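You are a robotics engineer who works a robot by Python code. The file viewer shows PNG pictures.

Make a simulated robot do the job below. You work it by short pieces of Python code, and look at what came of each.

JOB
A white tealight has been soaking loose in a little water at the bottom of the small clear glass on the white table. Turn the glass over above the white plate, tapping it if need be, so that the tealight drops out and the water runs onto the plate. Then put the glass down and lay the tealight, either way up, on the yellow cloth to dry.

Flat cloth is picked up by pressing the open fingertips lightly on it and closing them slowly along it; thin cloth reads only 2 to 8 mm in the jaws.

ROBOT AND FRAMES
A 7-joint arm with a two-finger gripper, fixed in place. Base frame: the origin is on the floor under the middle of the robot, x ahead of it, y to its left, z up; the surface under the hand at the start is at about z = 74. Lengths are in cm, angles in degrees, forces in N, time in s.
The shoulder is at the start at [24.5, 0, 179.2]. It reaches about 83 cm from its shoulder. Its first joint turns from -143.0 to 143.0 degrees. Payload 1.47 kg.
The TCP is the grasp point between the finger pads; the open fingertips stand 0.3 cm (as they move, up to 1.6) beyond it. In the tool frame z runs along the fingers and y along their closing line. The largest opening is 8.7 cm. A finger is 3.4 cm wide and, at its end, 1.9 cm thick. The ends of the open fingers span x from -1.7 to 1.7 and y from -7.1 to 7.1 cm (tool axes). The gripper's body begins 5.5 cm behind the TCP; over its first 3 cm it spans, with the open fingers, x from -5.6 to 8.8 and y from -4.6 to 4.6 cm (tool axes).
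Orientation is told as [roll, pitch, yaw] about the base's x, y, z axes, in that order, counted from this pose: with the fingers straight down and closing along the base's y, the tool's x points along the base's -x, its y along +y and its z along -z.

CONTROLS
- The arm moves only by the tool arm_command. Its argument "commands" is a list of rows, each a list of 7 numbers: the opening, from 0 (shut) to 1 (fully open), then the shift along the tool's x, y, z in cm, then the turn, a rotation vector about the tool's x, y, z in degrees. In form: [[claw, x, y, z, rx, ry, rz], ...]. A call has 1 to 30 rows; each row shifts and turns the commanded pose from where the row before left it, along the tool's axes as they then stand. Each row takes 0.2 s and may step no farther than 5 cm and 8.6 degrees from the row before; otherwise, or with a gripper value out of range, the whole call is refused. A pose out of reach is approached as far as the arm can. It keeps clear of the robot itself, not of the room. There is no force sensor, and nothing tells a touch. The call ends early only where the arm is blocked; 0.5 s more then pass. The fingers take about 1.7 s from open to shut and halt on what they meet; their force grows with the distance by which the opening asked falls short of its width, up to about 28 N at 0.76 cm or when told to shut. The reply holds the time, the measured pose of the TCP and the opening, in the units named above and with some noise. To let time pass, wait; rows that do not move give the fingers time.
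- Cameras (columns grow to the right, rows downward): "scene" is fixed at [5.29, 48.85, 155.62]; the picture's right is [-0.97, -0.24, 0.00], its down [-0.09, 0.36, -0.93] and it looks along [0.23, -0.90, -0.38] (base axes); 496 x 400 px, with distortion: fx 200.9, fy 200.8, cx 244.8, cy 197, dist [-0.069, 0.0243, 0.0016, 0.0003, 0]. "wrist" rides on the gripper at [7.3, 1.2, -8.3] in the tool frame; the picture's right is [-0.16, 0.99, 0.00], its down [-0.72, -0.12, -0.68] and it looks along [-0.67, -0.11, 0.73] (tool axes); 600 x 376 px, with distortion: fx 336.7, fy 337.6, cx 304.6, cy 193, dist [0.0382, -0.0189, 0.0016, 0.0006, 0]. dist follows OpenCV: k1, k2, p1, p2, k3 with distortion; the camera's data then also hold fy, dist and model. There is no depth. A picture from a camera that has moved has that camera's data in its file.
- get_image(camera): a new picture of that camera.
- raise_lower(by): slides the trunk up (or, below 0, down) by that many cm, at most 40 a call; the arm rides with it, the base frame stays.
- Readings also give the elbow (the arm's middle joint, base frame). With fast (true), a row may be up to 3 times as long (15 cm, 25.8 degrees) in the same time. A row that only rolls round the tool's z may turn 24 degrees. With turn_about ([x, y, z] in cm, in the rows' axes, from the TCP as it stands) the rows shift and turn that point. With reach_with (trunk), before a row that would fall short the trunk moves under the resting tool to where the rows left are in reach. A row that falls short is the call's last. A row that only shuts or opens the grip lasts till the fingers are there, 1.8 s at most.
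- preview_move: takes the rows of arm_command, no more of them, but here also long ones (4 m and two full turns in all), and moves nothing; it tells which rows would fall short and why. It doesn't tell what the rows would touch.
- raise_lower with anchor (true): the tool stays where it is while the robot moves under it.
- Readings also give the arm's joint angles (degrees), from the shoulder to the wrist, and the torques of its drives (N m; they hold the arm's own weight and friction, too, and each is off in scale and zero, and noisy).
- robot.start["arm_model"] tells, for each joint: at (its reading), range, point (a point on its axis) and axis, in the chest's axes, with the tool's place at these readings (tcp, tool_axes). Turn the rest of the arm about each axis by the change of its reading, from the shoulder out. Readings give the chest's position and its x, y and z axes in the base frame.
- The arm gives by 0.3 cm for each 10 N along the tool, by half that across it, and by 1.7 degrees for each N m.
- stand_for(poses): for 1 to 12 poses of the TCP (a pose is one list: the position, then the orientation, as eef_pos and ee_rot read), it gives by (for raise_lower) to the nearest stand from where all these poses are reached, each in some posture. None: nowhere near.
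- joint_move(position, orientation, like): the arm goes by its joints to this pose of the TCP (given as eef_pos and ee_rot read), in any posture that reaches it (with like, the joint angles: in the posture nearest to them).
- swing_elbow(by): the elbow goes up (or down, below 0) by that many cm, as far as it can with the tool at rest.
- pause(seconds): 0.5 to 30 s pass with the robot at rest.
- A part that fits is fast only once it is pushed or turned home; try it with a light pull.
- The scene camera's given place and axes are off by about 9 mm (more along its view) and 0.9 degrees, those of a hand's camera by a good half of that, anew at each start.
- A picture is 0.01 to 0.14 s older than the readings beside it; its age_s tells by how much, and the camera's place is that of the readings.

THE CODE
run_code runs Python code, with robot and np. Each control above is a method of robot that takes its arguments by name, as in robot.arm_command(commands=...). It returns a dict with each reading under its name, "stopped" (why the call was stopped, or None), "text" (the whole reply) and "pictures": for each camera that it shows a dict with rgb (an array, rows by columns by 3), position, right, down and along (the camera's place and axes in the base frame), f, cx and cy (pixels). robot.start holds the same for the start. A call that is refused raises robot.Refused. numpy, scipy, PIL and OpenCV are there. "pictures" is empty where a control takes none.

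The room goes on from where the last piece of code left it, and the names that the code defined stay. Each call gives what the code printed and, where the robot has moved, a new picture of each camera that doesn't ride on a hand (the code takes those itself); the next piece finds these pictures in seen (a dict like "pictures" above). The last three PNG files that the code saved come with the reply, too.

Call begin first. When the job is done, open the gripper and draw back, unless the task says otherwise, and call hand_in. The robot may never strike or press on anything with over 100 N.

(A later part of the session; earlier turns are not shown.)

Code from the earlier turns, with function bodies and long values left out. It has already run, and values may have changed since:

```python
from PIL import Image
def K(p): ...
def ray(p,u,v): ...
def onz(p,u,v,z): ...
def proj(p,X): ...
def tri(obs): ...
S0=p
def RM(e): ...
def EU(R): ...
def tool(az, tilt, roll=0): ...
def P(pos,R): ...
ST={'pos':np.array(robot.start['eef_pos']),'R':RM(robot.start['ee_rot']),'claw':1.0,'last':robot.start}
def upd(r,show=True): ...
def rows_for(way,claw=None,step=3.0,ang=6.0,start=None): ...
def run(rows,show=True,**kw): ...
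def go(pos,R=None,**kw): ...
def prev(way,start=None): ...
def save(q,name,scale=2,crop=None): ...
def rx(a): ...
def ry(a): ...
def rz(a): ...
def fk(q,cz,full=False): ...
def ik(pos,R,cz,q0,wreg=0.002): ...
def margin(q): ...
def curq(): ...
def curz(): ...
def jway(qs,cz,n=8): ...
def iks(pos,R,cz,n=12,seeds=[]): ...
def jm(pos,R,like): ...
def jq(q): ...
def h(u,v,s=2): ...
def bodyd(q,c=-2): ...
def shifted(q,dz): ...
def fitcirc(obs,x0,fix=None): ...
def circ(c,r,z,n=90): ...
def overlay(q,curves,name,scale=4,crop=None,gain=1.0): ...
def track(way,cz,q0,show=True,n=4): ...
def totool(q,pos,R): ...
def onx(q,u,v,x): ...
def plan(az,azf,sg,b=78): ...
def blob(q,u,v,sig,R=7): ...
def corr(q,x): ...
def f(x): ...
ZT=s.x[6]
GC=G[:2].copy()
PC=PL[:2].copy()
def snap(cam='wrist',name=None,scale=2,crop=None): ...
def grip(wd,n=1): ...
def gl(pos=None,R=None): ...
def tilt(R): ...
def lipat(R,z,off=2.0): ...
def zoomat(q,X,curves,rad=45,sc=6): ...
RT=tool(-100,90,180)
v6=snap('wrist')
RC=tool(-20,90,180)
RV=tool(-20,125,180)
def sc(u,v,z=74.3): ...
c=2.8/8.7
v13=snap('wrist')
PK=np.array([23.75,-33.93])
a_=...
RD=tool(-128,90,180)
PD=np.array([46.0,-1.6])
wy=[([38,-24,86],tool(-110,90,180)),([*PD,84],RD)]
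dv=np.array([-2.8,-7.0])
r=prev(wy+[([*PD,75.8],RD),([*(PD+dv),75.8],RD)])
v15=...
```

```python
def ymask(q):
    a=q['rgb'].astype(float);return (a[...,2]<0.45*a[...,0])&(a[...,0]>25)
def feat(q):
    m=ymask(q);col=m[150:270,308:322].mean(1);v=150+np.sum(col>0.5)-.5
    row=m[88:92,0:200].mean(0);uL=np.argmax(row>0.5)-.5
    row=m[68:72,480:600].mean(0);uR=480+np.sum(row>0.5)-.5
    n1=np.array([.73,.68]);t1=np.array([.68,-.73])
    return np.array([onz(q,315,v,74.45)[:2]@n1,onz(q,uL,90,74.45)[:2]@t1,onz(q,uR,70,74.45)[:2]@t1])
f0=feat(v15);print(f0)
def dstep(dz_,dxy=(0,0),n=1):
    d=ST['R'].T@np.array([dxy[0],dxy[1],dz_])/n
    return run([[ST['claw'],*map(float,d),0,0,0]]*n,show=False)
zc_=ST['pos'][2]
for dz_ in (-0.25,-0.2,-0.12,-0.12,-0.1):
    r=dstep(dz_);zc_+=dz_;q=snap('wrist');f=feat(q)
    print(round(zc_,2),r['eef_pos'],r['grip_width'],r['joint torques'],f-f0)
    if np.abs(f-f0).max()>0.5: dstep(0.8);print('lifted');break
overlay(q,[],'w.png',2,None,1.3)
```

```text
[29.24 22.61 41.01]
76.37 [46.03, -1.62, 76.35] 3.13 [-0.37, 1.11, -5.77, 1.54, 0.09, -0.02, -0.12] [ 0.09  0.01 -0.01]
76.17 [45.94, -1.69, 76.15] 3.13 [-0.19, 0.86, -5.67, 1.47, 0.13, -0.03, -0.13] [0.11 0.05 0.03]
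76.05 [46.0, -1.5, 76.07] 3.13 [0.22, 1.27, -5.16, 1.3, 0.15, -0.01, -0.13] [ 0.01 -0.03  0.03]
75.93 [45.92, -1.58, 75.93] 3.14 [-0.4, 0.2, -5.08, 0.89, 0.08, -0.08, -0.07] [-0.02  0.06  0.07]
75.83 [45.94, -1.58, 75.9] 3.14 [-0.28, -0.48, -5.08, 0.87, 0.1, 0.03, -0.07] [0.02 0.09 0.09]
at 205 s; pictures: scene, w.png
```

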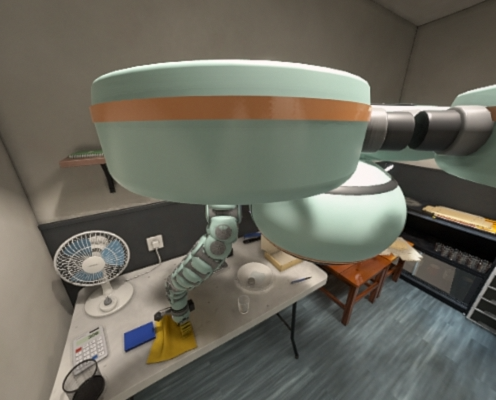

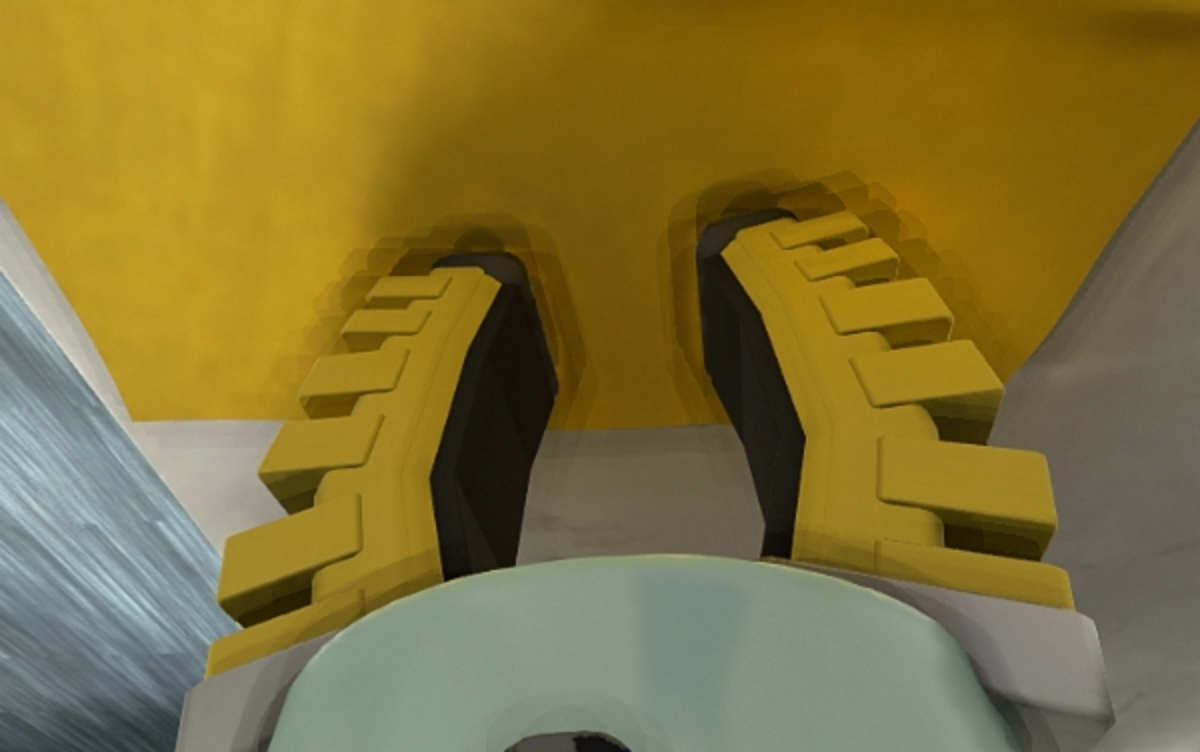

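```python
dstep(-0.04)
r=dstep(0,dv*0.2,4);q=snap('wrist');f=feat(q)
print(r['eef_pos'],r['joint torques'],f-f0,'expected',0.2*dv@[.73,.68],0.2*dv@[.68,-.73])
overlay(q,[],'w.png',2,None,1.3)
```

```text
[45.52, -2.92, 75.99] [-0.01, 1.41, -4.04, 1.51, 0.01, 0.05, -0.11] [-1.15  0.73  0.63] expected -1.3608 0.6412000000000001
at 207 s; pictures: scene, w.png
```

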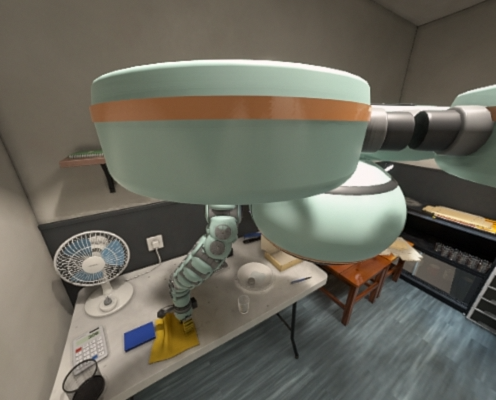

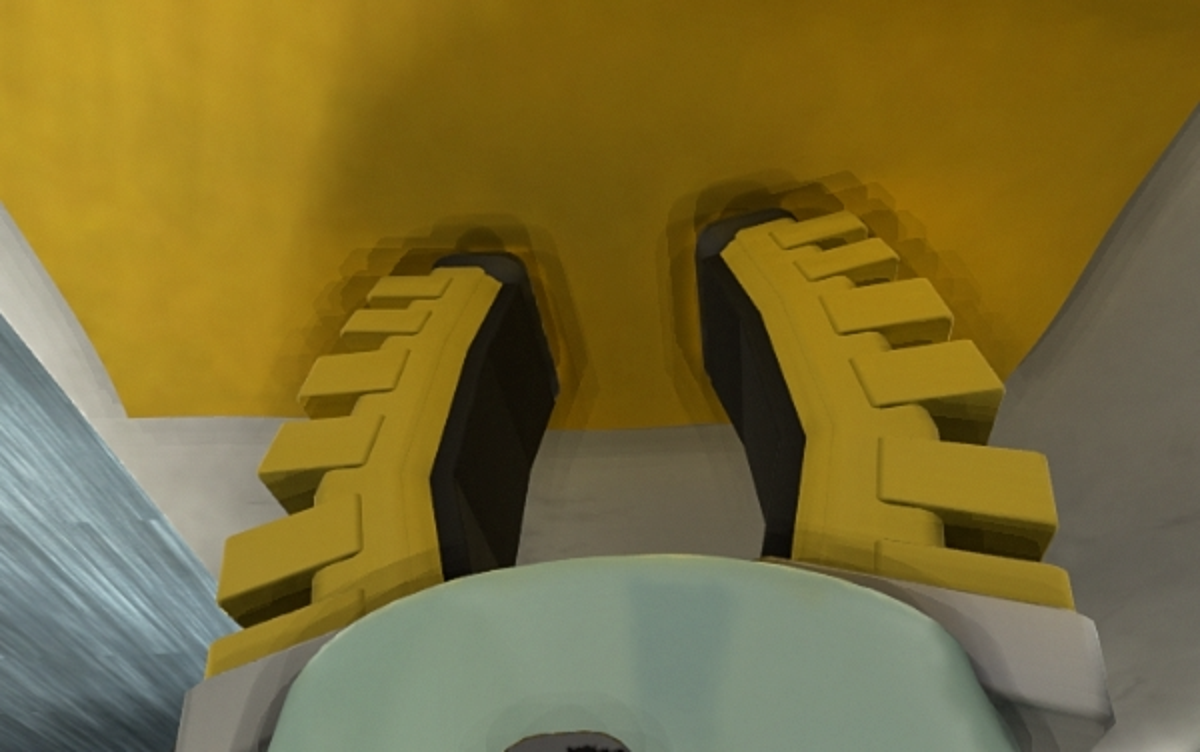

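```python
for k in range(2,6):
    r=dstep(-0.02 if ST['pos'][2]>75.97 else 0,dv*0.205,4);q=snap('wrist');f=feat(q)
    ex=np.array([dv@[.73,.68],dv@[.68,-.73],dv@[.68,-.73]])*(0.2+0.205*(k-1))
    print(r['eef_pos'],r['joint torques'],f-f0,ex)
    if np.abs(f-f0-ex).max()>1.2: print('off');break
overlay(q,[],'a.png',2,None,1.3)
dstep(1.0,n=2);go(ST['pos']+[0,0,6],RD)
grip(8.7,1)
upd(robot.raise_lower(by=8))
r=prev([([43,-4,96],tool(-50,110,180)),([44,-2,97],RV)])
if 'every row' in r['text']:
    run(rows_for([([43,-4,96],tool(-50,110,180)),([44,-2,97],RV)]))
    v16=snap('wrist');overlay(v16,[np.array([[46.58,-16.27,74.3],[33.95,-2.49,74.3],[47.32,10.29,74.3]])],'w.png',2,None,1.3)
sB=snap('scene');c=(110,280,230,380)
Image.fromarray(np.hstack([np.array(Image.fromarray(q['rgb']).crop(c).resize((720,600),Image.BICUBIC)) for q in (S0,sB)])).save('m.png')
```

```text
[45.01, -4.32, 75.95] [0.07, 1.41, -2.48, 1.72, -0.09, -0.1, -0.13] [-2.47  1.35  1.22] [-2.76  1.3   1.3 ]
[44.35, -5.74, 75.92] [0.11, 1.92, -3.01, 1.64, -0.02, 0.03, -0.12] [-3.83  1.87  1.63] [-4.15  1.96  1.96]
[43.57, -7.15, 75.92] [0.17, 2.0, -3.09, 1.43, 0.0, -0.11, -0.12] [-5.24  2.58  2.23] [-5.55  2.61  2.61]
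[43.15, -8.64, 75.93] [0.12, 2.27, -3.16, 1.63, 0.01, -0.01, -0.14] [-6.54  3.42  2.93] [-6.94  3.27  3.27]
t 213.0 pos [43.08, -8.49, 82.72] rot [0.3, 0.1, -127.8] w 3.13 q [69.9, -6.6, -25.1, 21.0, -51.8, -22.1, 62.7] elb [37.28, 3.87, 112.39] chest 142.03  
t 214.2 pos [43.08, -8.52, 82.73] rot [0.2, 0.0, -127.9] w 8.72 q [69.8, -6.6, -25.1, 21.0, -51.9, -22.1, 62.8] elb [37.28, 3.87, 112.39] chest 142.04  
t 215.8 pos [43.07, -8.8, 90.77] rot [0.2, 0.0, -127.9] w 8.72 q [69.9, -6.5, -25.0, 21.0, -51.8, -22.1, 62.7] elb [37.36, 4.05, 120.36] chest 150.1  
every row is in reach
t 220.2 pos [44.09, -1.93, 97.05] rot [0.1, 34.8, -19.7] w 8.72 q [53.8, 3.2, -25.5, 13.8, -55.9, -37.3, -7.2] elb [42.95, 0.64, 122.29] chest 150.07
at 220 s; pictures: scene, a.png, w.png, m.png
```

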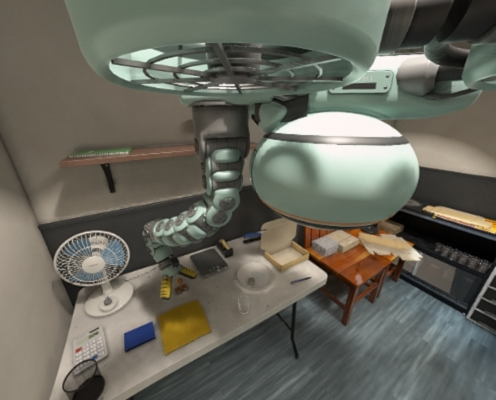

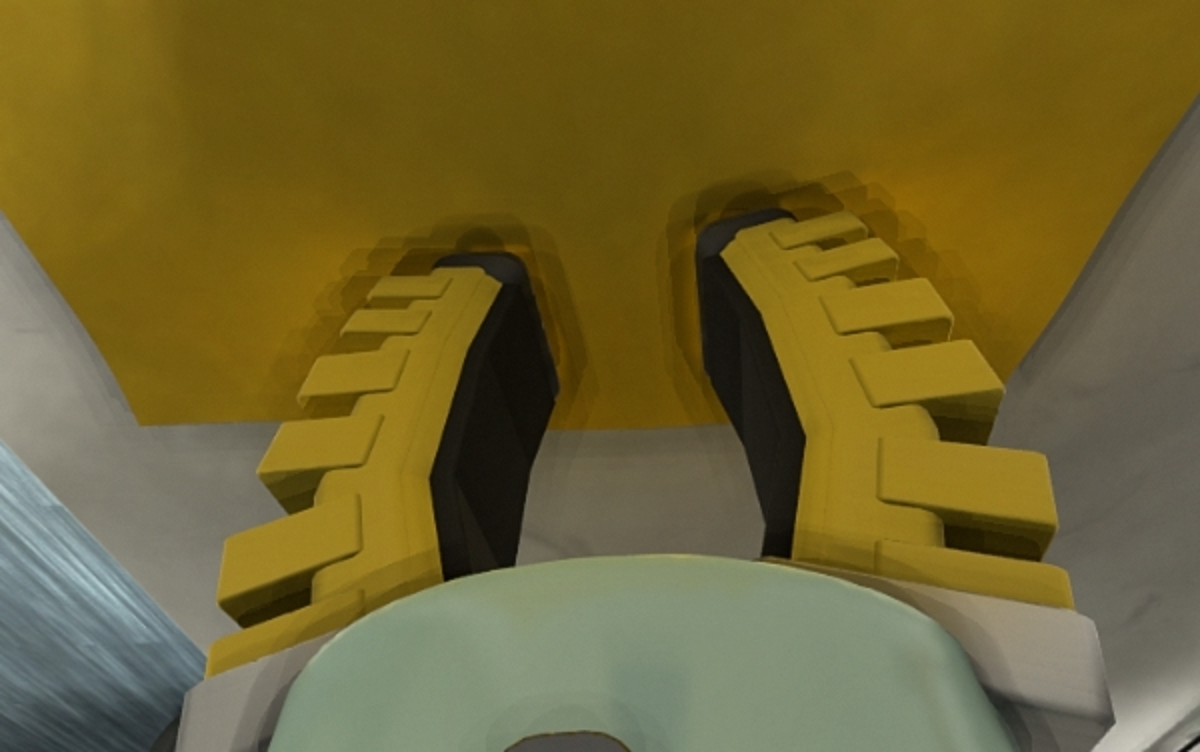

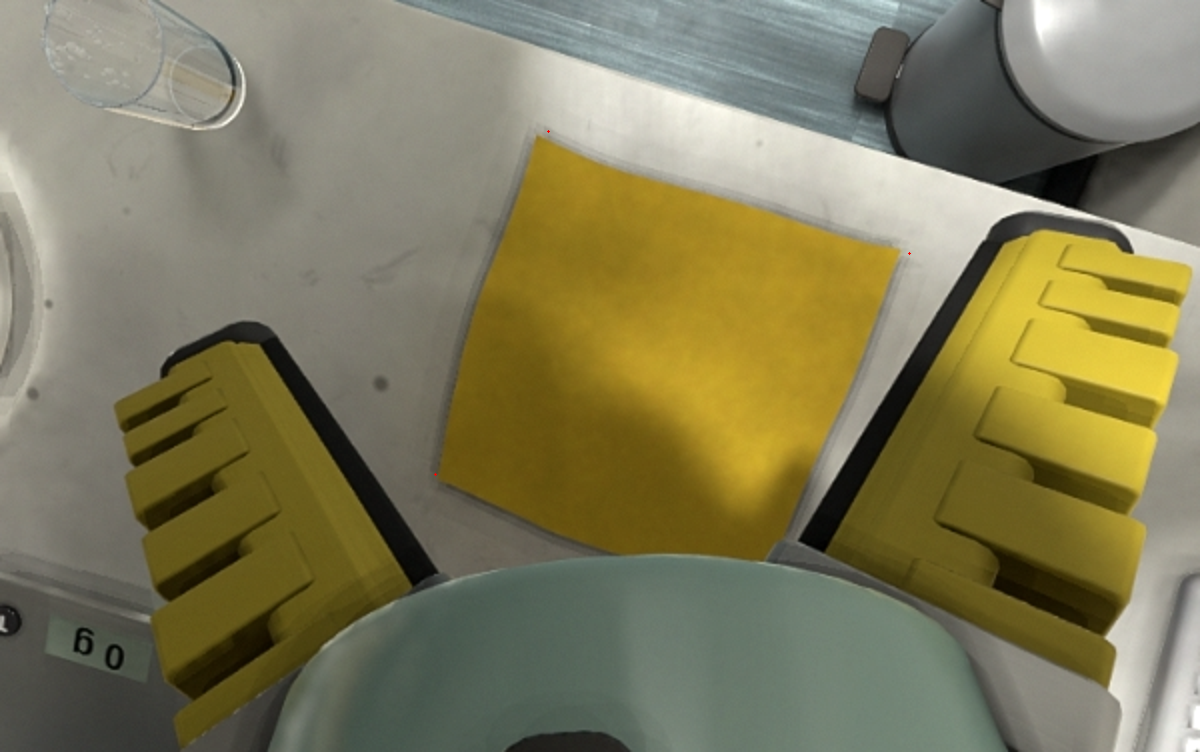

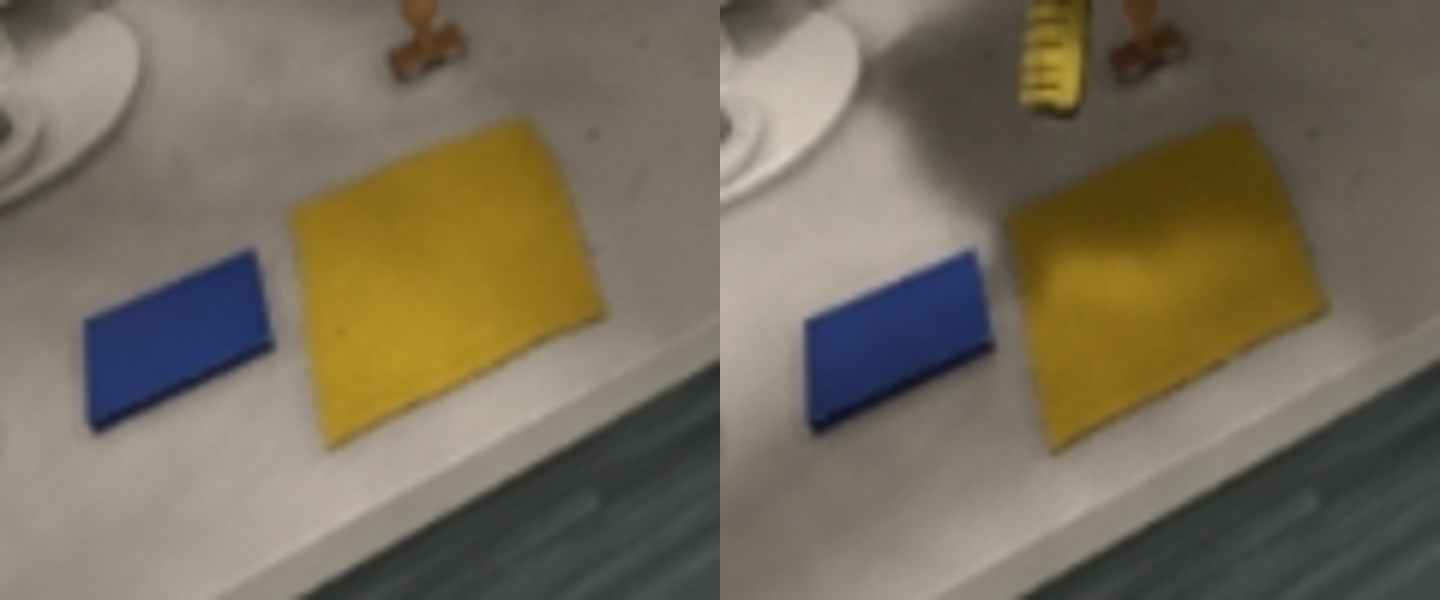

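```python
wy=[([44,-6,93],tool(-28,90,180)),([38,-24,93],tool(-62,90,180)),([*PK,93],RT)]
r=prev(wy)
if 'every row' in r['text']:
    run(rows_for(wy,step=2.5,ang=6));grip(5.2,1)
    upd(robot.raise_lower(by=-13))
    go([*PK,78.0],RT,step=0.8)
    v17=snap('wrist');overlay(v17,[circ(PK,1.87,76.25,30)],'w.png',2,None,1.2)
```

```text
every row is in reach
t 224.9 pos [23.52, -33.86, 93.17] rot [-0.3, 0.0, -100.2] w 8.72 q [111.0, 7.4, -11.8, 13.6, -22.5, -26.4, 3.0] elb [25.51, -18.92, 120.26] chest 150.03  
t 226.1 pos [23.57, -33.77, 93.08] rot [-0.3, 0.0, -100.2] w 5.37 q [111.0, 7.3, -11.8, 13.8, -22.5, -26.5, 2.7] elb [25.48, -18.76, 120.25] chest 150.03  
t 228.3 pos [23.5, -33.79, 80.23] rot [-0.3, -0.1, -100.2] w 5.37 q [111.7, 7.3, -12.2, 13.6, -23.3, -26.3, 2.7] elb [25.76, -18.54, 107.3] chest 136.99  
t 229.4 pos [23.78, -33.96, 77.88] rot [0.1, -0.1, -100.1] w 5.37 q [112.8, 9.3, -11.3, 9.3, -21.3, -22.8, 6.5] elb [24.57, -19.89, 107.44] chest 136.99
at 229 s; pictures: scene, w.png
```

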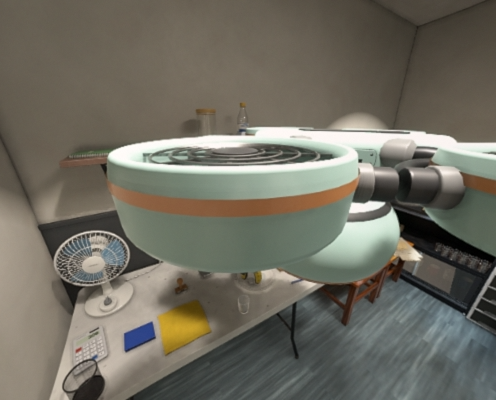

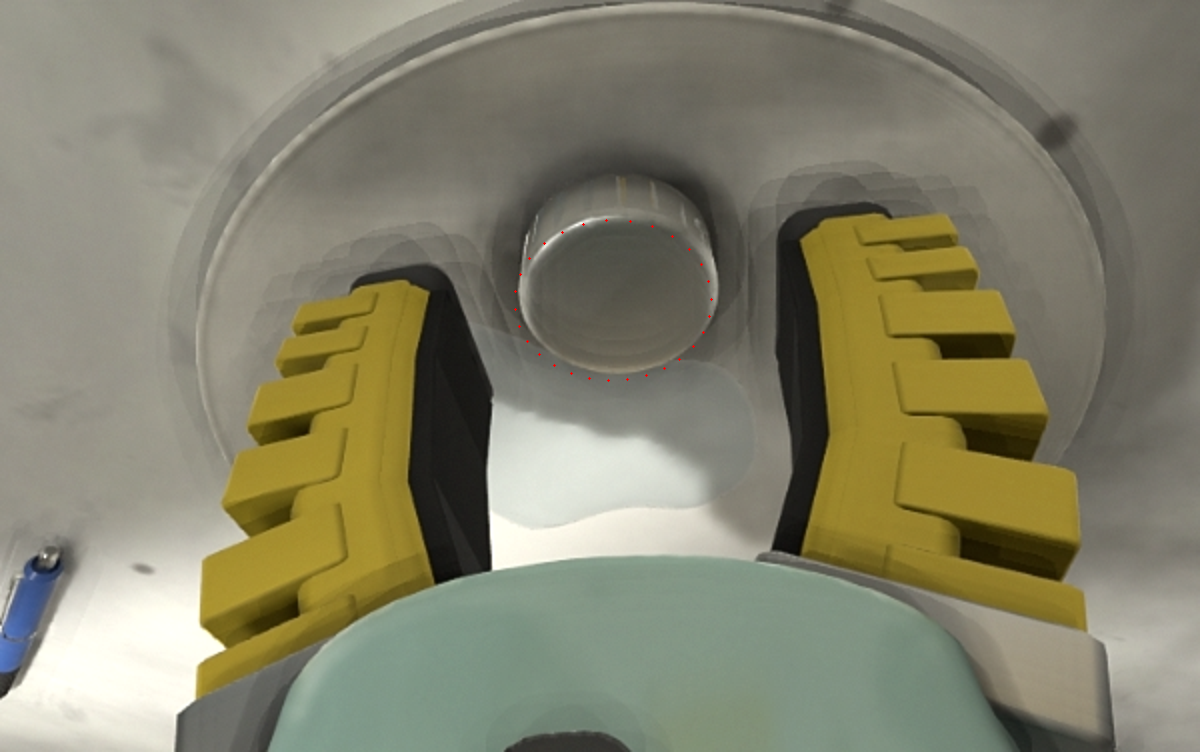

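```python
go([23.8,-33.87,76.72],RT,step=0.35)
grip(4.0,2);grip(2.8,3)
go(ST['pos']+[0,0,2.5],RT,step=0.6)
v18=snap('wrist')
Image.fromarray(np.hstack([v6['rgb'][60:260,170:450],v18['rgb'][60:260,170:450]])).resize((1680,600),Image.BICUBIC).save('m.png')
```

```text
t 230.7 pos [23.89, -33.83, 76.79] rot [0.2, -0.2, -100.2] w 5.37 q [112.7, 10.5, -10.7, 6.9, -20.3, -20.8, 8.7] elb [24.07, -20.38, 107.23] chest 136.99  
t 231.7 pos [23.8, -33.84, 76.72] rot [0.2, -0.1, -100.2] w 4.22 q [112.7, 10.6, -10.6, 6.7, -20.3, -20.6, 8.9] elb [23.94, -20.88, 107.25] chest 136.99  
t 233.1 pos [23.72, -33.88, 76.66] rot [0.2, -0.1, -100.2] w 3.2 q [112.7, 10.5, -10.7, 6.9, -20.3, -20.8, 8.8] elb [24.32, -20.59, 107.53] chest 136.99  
t 234.6 pos [23.89, -33.8, 79.33] rot [-0.1, 0.3, -99.6] w 3.18 q [111.4, 8.2, -11.5, 11.9, -21.6, -25.1, 4.1] elb [25.14, -19.4, 107.21] chest 136.99
at 235 s; pictures: scene, m.png
```

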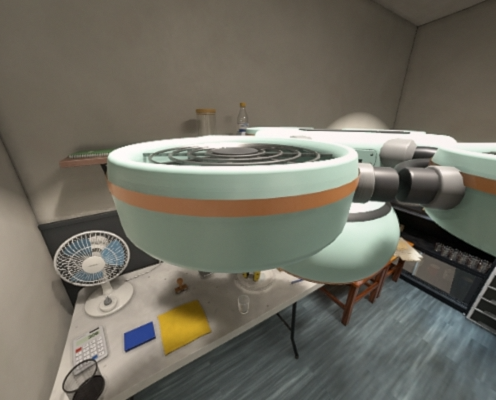

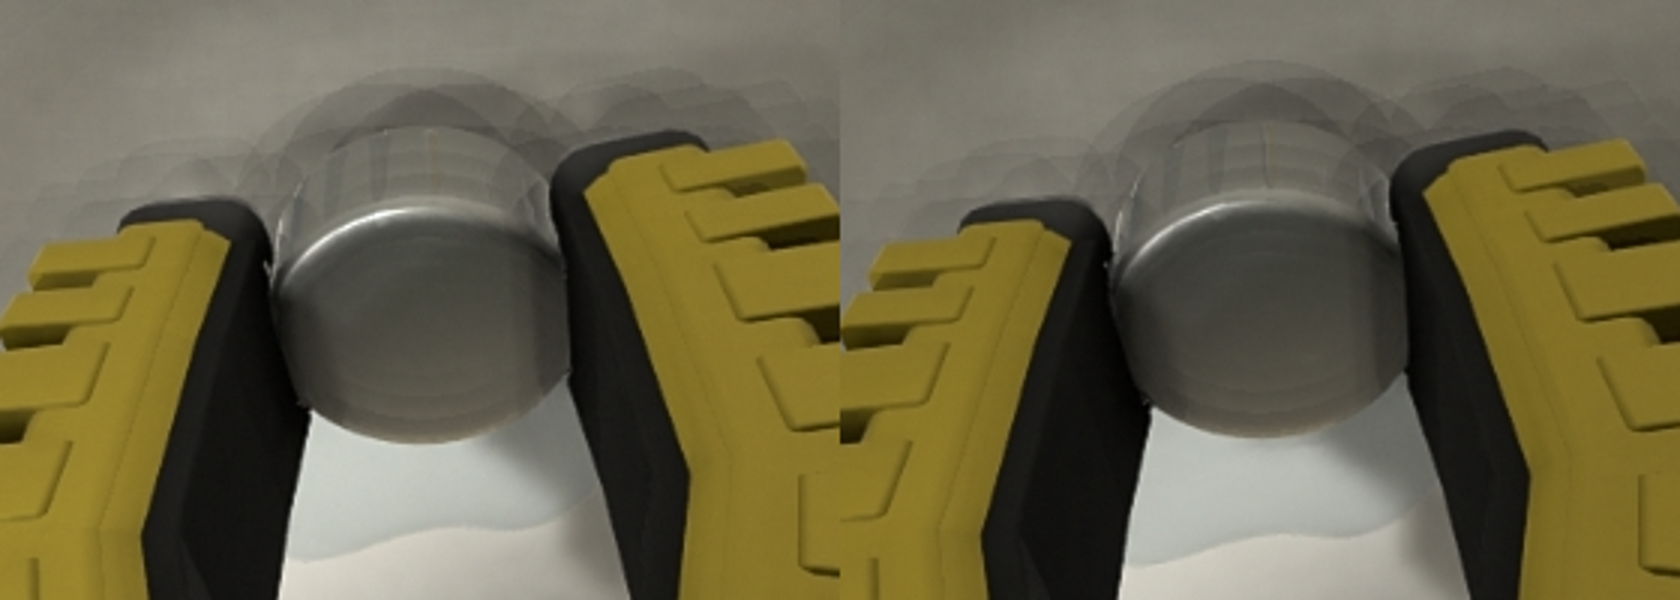

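```python
upd(robot.raise_lower(by=5.5))
wy=[([38,-24,85.5],tool(-62,90,180)),([47,-3,83],RC)]
r=prev(wy+[([47,-3,76.8],RC)])
if 'every row' in r['text']:
    run(rows_for(wy,step=2,ang=5))
    go([47,-3,77.6],RC,step=1.0);go([47,-3,77.1],RC,step=0.25)
    dstep(76.85-ST['pos'][2],n=2);print(ST['pos'],ST['last']['joint torques'])
    grip(4.2,1);a_=snap('wrist')['rgb'];grip(5.2,1)
    go([47,-3,82],RC,step=1.0);b_=snap('wrist')['rgb']
    Image.fromarray(np.clip(np.hstack([a_,b_])*1.4,0,255).astype(np.uint8)).resize((1800,564),Image.BICUBIC).save('m.png')
```

```text
t 235.9 pos [23.82, -33.75, 84.73] rot [-0.1, 0.3, -99.7] w 3.18 q [113.8, 8.0, -12.7, 11.8, -23.9, -25.1, 3.6] elb [25.29, -19.38, 112.45] chest 142.28  
every row is in reach
t 240.6 pos [47.09, -3.12, 82.72] rot [-0.1, 0.0, -20.0] w 3.18 q [58.1, -5.3, -25.7, 18.4, -56.6, -21.4, -23.9] elb [37.1, 6.51, 112.93] chest 142.28  
t 242.4 pos [46.99, -3.09, 77.82] rot [0.0, 0.0, -20.2] w 3.18 q [65.1, -2.2, -19.8, 11.9, -52.7, -17.6, -12.1] elb [36.91, 3.35, 110.06] chest 142.28  
t 243.3 pos [46.9, -2.97, 77.09] rot [0.0, 0.0, -20.1] w 3.18 q [65.5, -1.6, -19.1, 10.6, -52.8, -16.9, -9.3] elb [37.07, 2.74, 109.44] chest 142.28  
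[46.96 -3.   76.89] [0.27, 1.78, -5.56, 1.5, 0.15, -0.07, -0.13]
t 244.7 pos [46.96, -2.99, 76.9] rot [0.1, 0.1, -20.1] w 4.35 q [65.6, -1.2, -18.9, 10.1, -52.9, -16.7, -8.0] elb [36.92, 2.55, 109.45] chest 142.28  
t 245.5 pos [46.96, -2.98, 76.9] rot [0.1, 0.1, -20.1] w 5.42 q [65.6, -1.2, -18.9, 10.1, -52.9, -16.7, -8.0] elb [36.92, 2.55, 109.45] chest 142.28  
t 247.1 pos [46.97, -3.06, 81.76] rot [-0.5, -0.3, -19.6] w 5.42 q [60.7, -5.2, -24.9, 17.3, -56.8, -20.4, -23.0] elb [37.28, 6.38, 112.55] chest 142.43
at 247 s; pictures: scene, m.png
```

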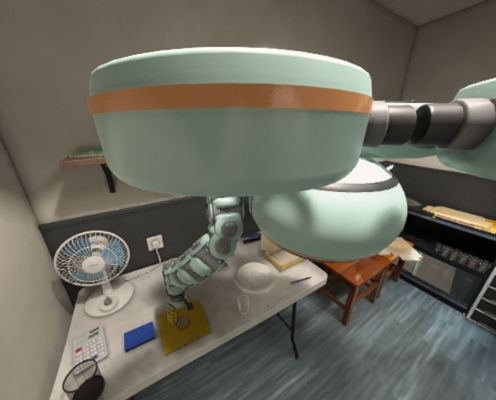

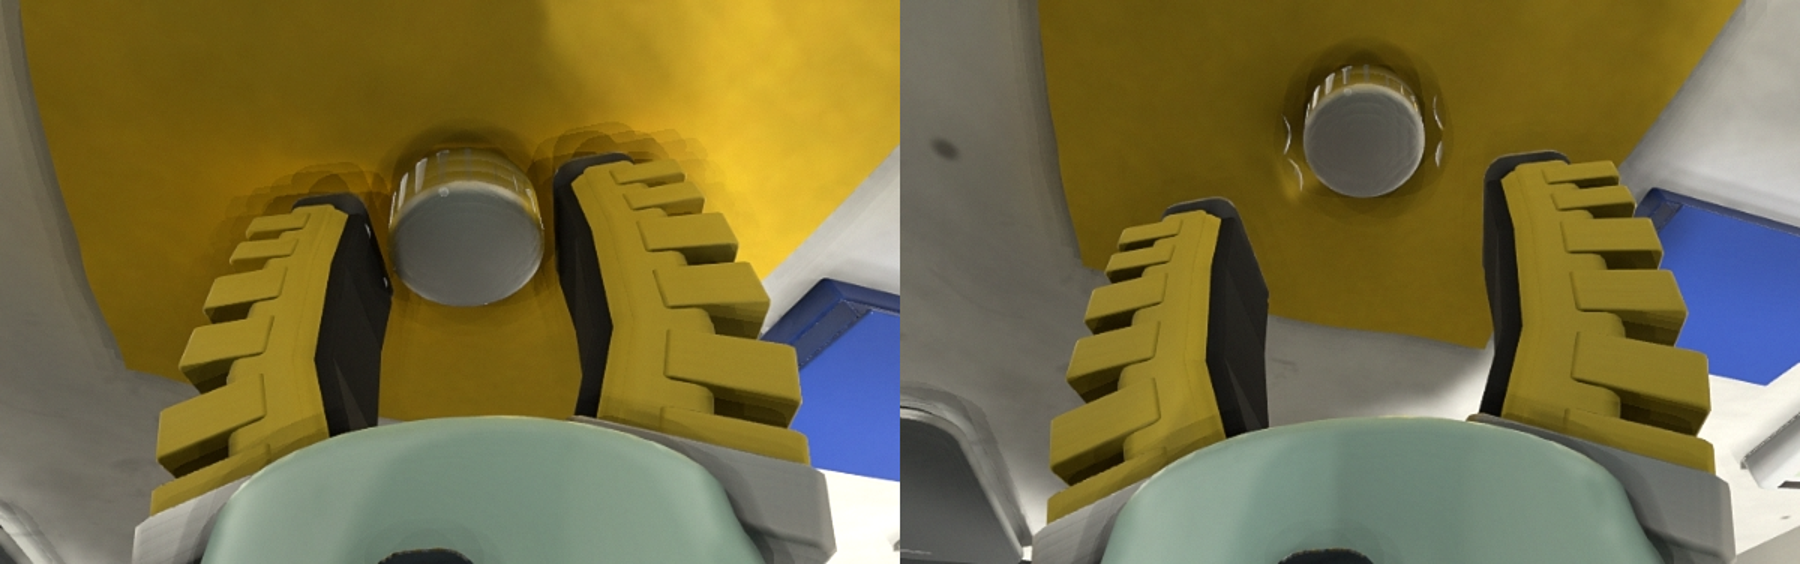

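```python
grip(8.7,1)
upd(robot.raise_lower(by=14))
wy=[([41,-14,106],tool(-30,120,180))]
r=prev(wy)
if 'every row' in r['text']: go(*wy[0])
x1=snap('wrist');upd(robot.pause(seconds=8));x2=snap('wrist')
overlay(x2,[np.array([[46.58,-16.27,74.3],[33.95,-2.49,74.3],[47.32,10.29,74.3]]),circ(PC,10,75.8,40),circ(GC,2.2,ZT,12)],'w.png',2,None,1.3)
print('cloth pixels changed',np.sum(ymask(x1)!=ymask(x2)),'of',ymask(x2).sum())
sB=snap('scene');c=(40,190,340,400)
Image.fromarray(np.hstack([np.array(Image.fromarray(q['rgb']).crop(c).resize((900,630),Image.BICUBIC)) for q in (S0,sB)])).save('m.png')
```

```text
t 247.9 pos [46.98, -3.01, 81.79] rot [-0.1, 0.0, -19.7] w 8.68 q [60.8, -5.2, -24.9, 17.3, -56.5, -20.6, -23.2] elb [37.34, 6.06, 112.59] chest 142.43  
t 250.2 pos [47.0, -3.03, 95.83] rot [-0.1, 0.0, -19.7] w 8.68 q [60.8, -5.2, -25.0, 17.4, -56.6, -20.7, -23.5] elb [37.24, 6.08, 126.54] chest 156.39  
every row is in reach
t 251.9 pos [40.91, -13.97, 105.97] rot [-0.1, 30.0, -30.0] w 8.68 q [73.9, 2.9, -27.2, 16.6, -66.9, -37.2, -26.8] elb [42.2, -6.41, 130.3] chest 156.61  
t 259.9 pos [40.9, -14.01, 105.98] rot [-0.1, 29.9, -30.0] w 8.68 q [73.8, 2.9, -27.1, 16.7, -66.8, -37.2, -26.9] elb [42.2, -6.41, 130.3] chest 156.61  
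cloth pixels changed 767 of 61664
at 260 s; pictures: scene, w.png, m.png
```

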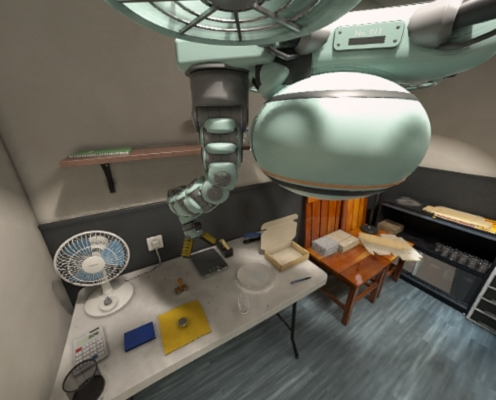

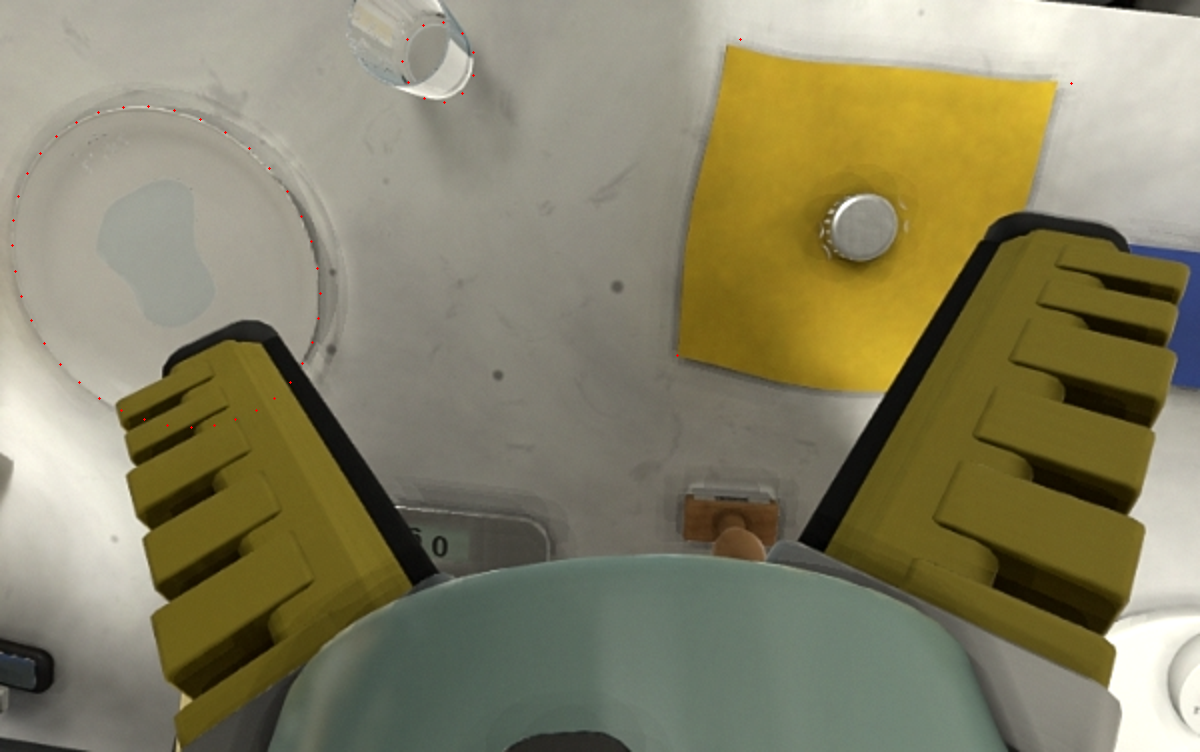

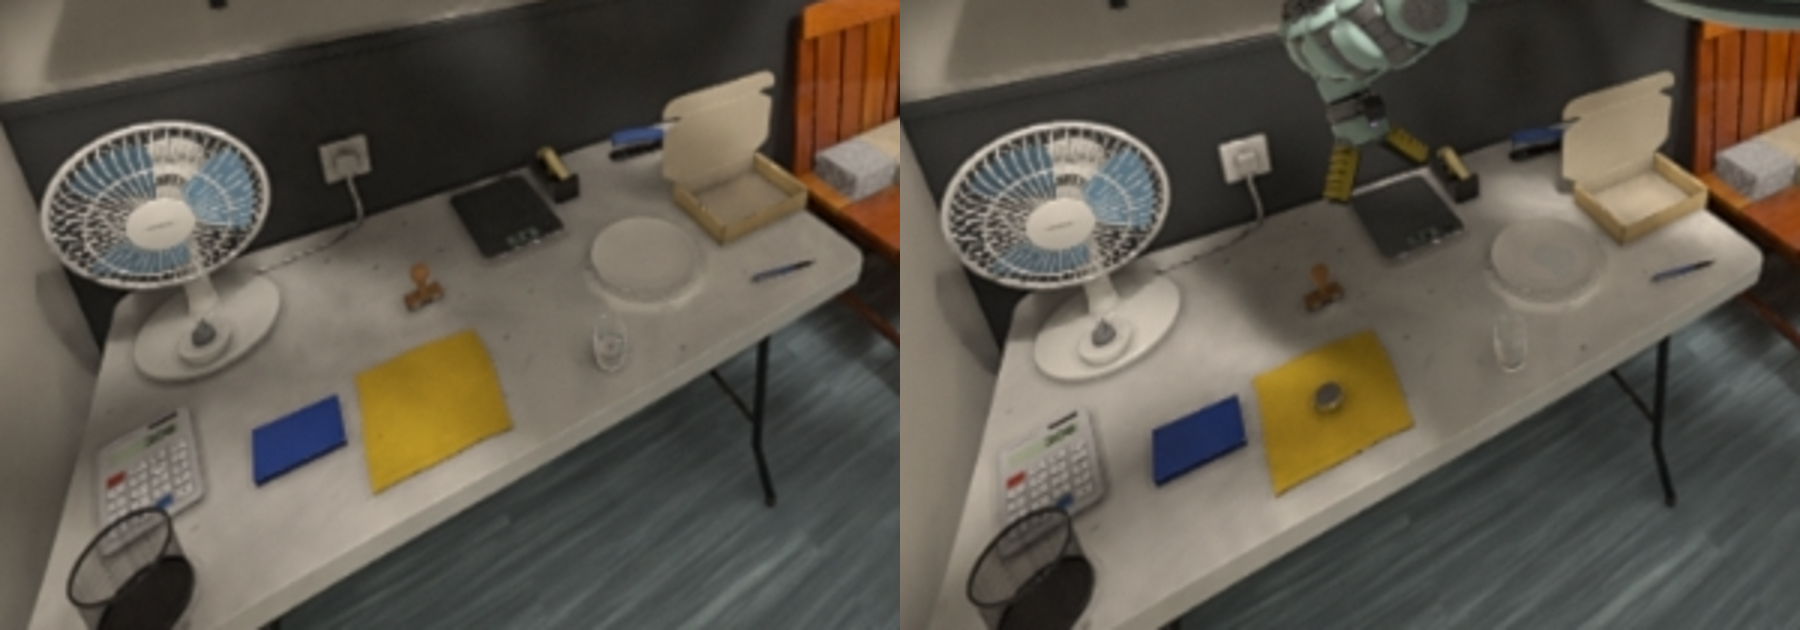

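Request:
hand_in()

```text
Handed in.
```

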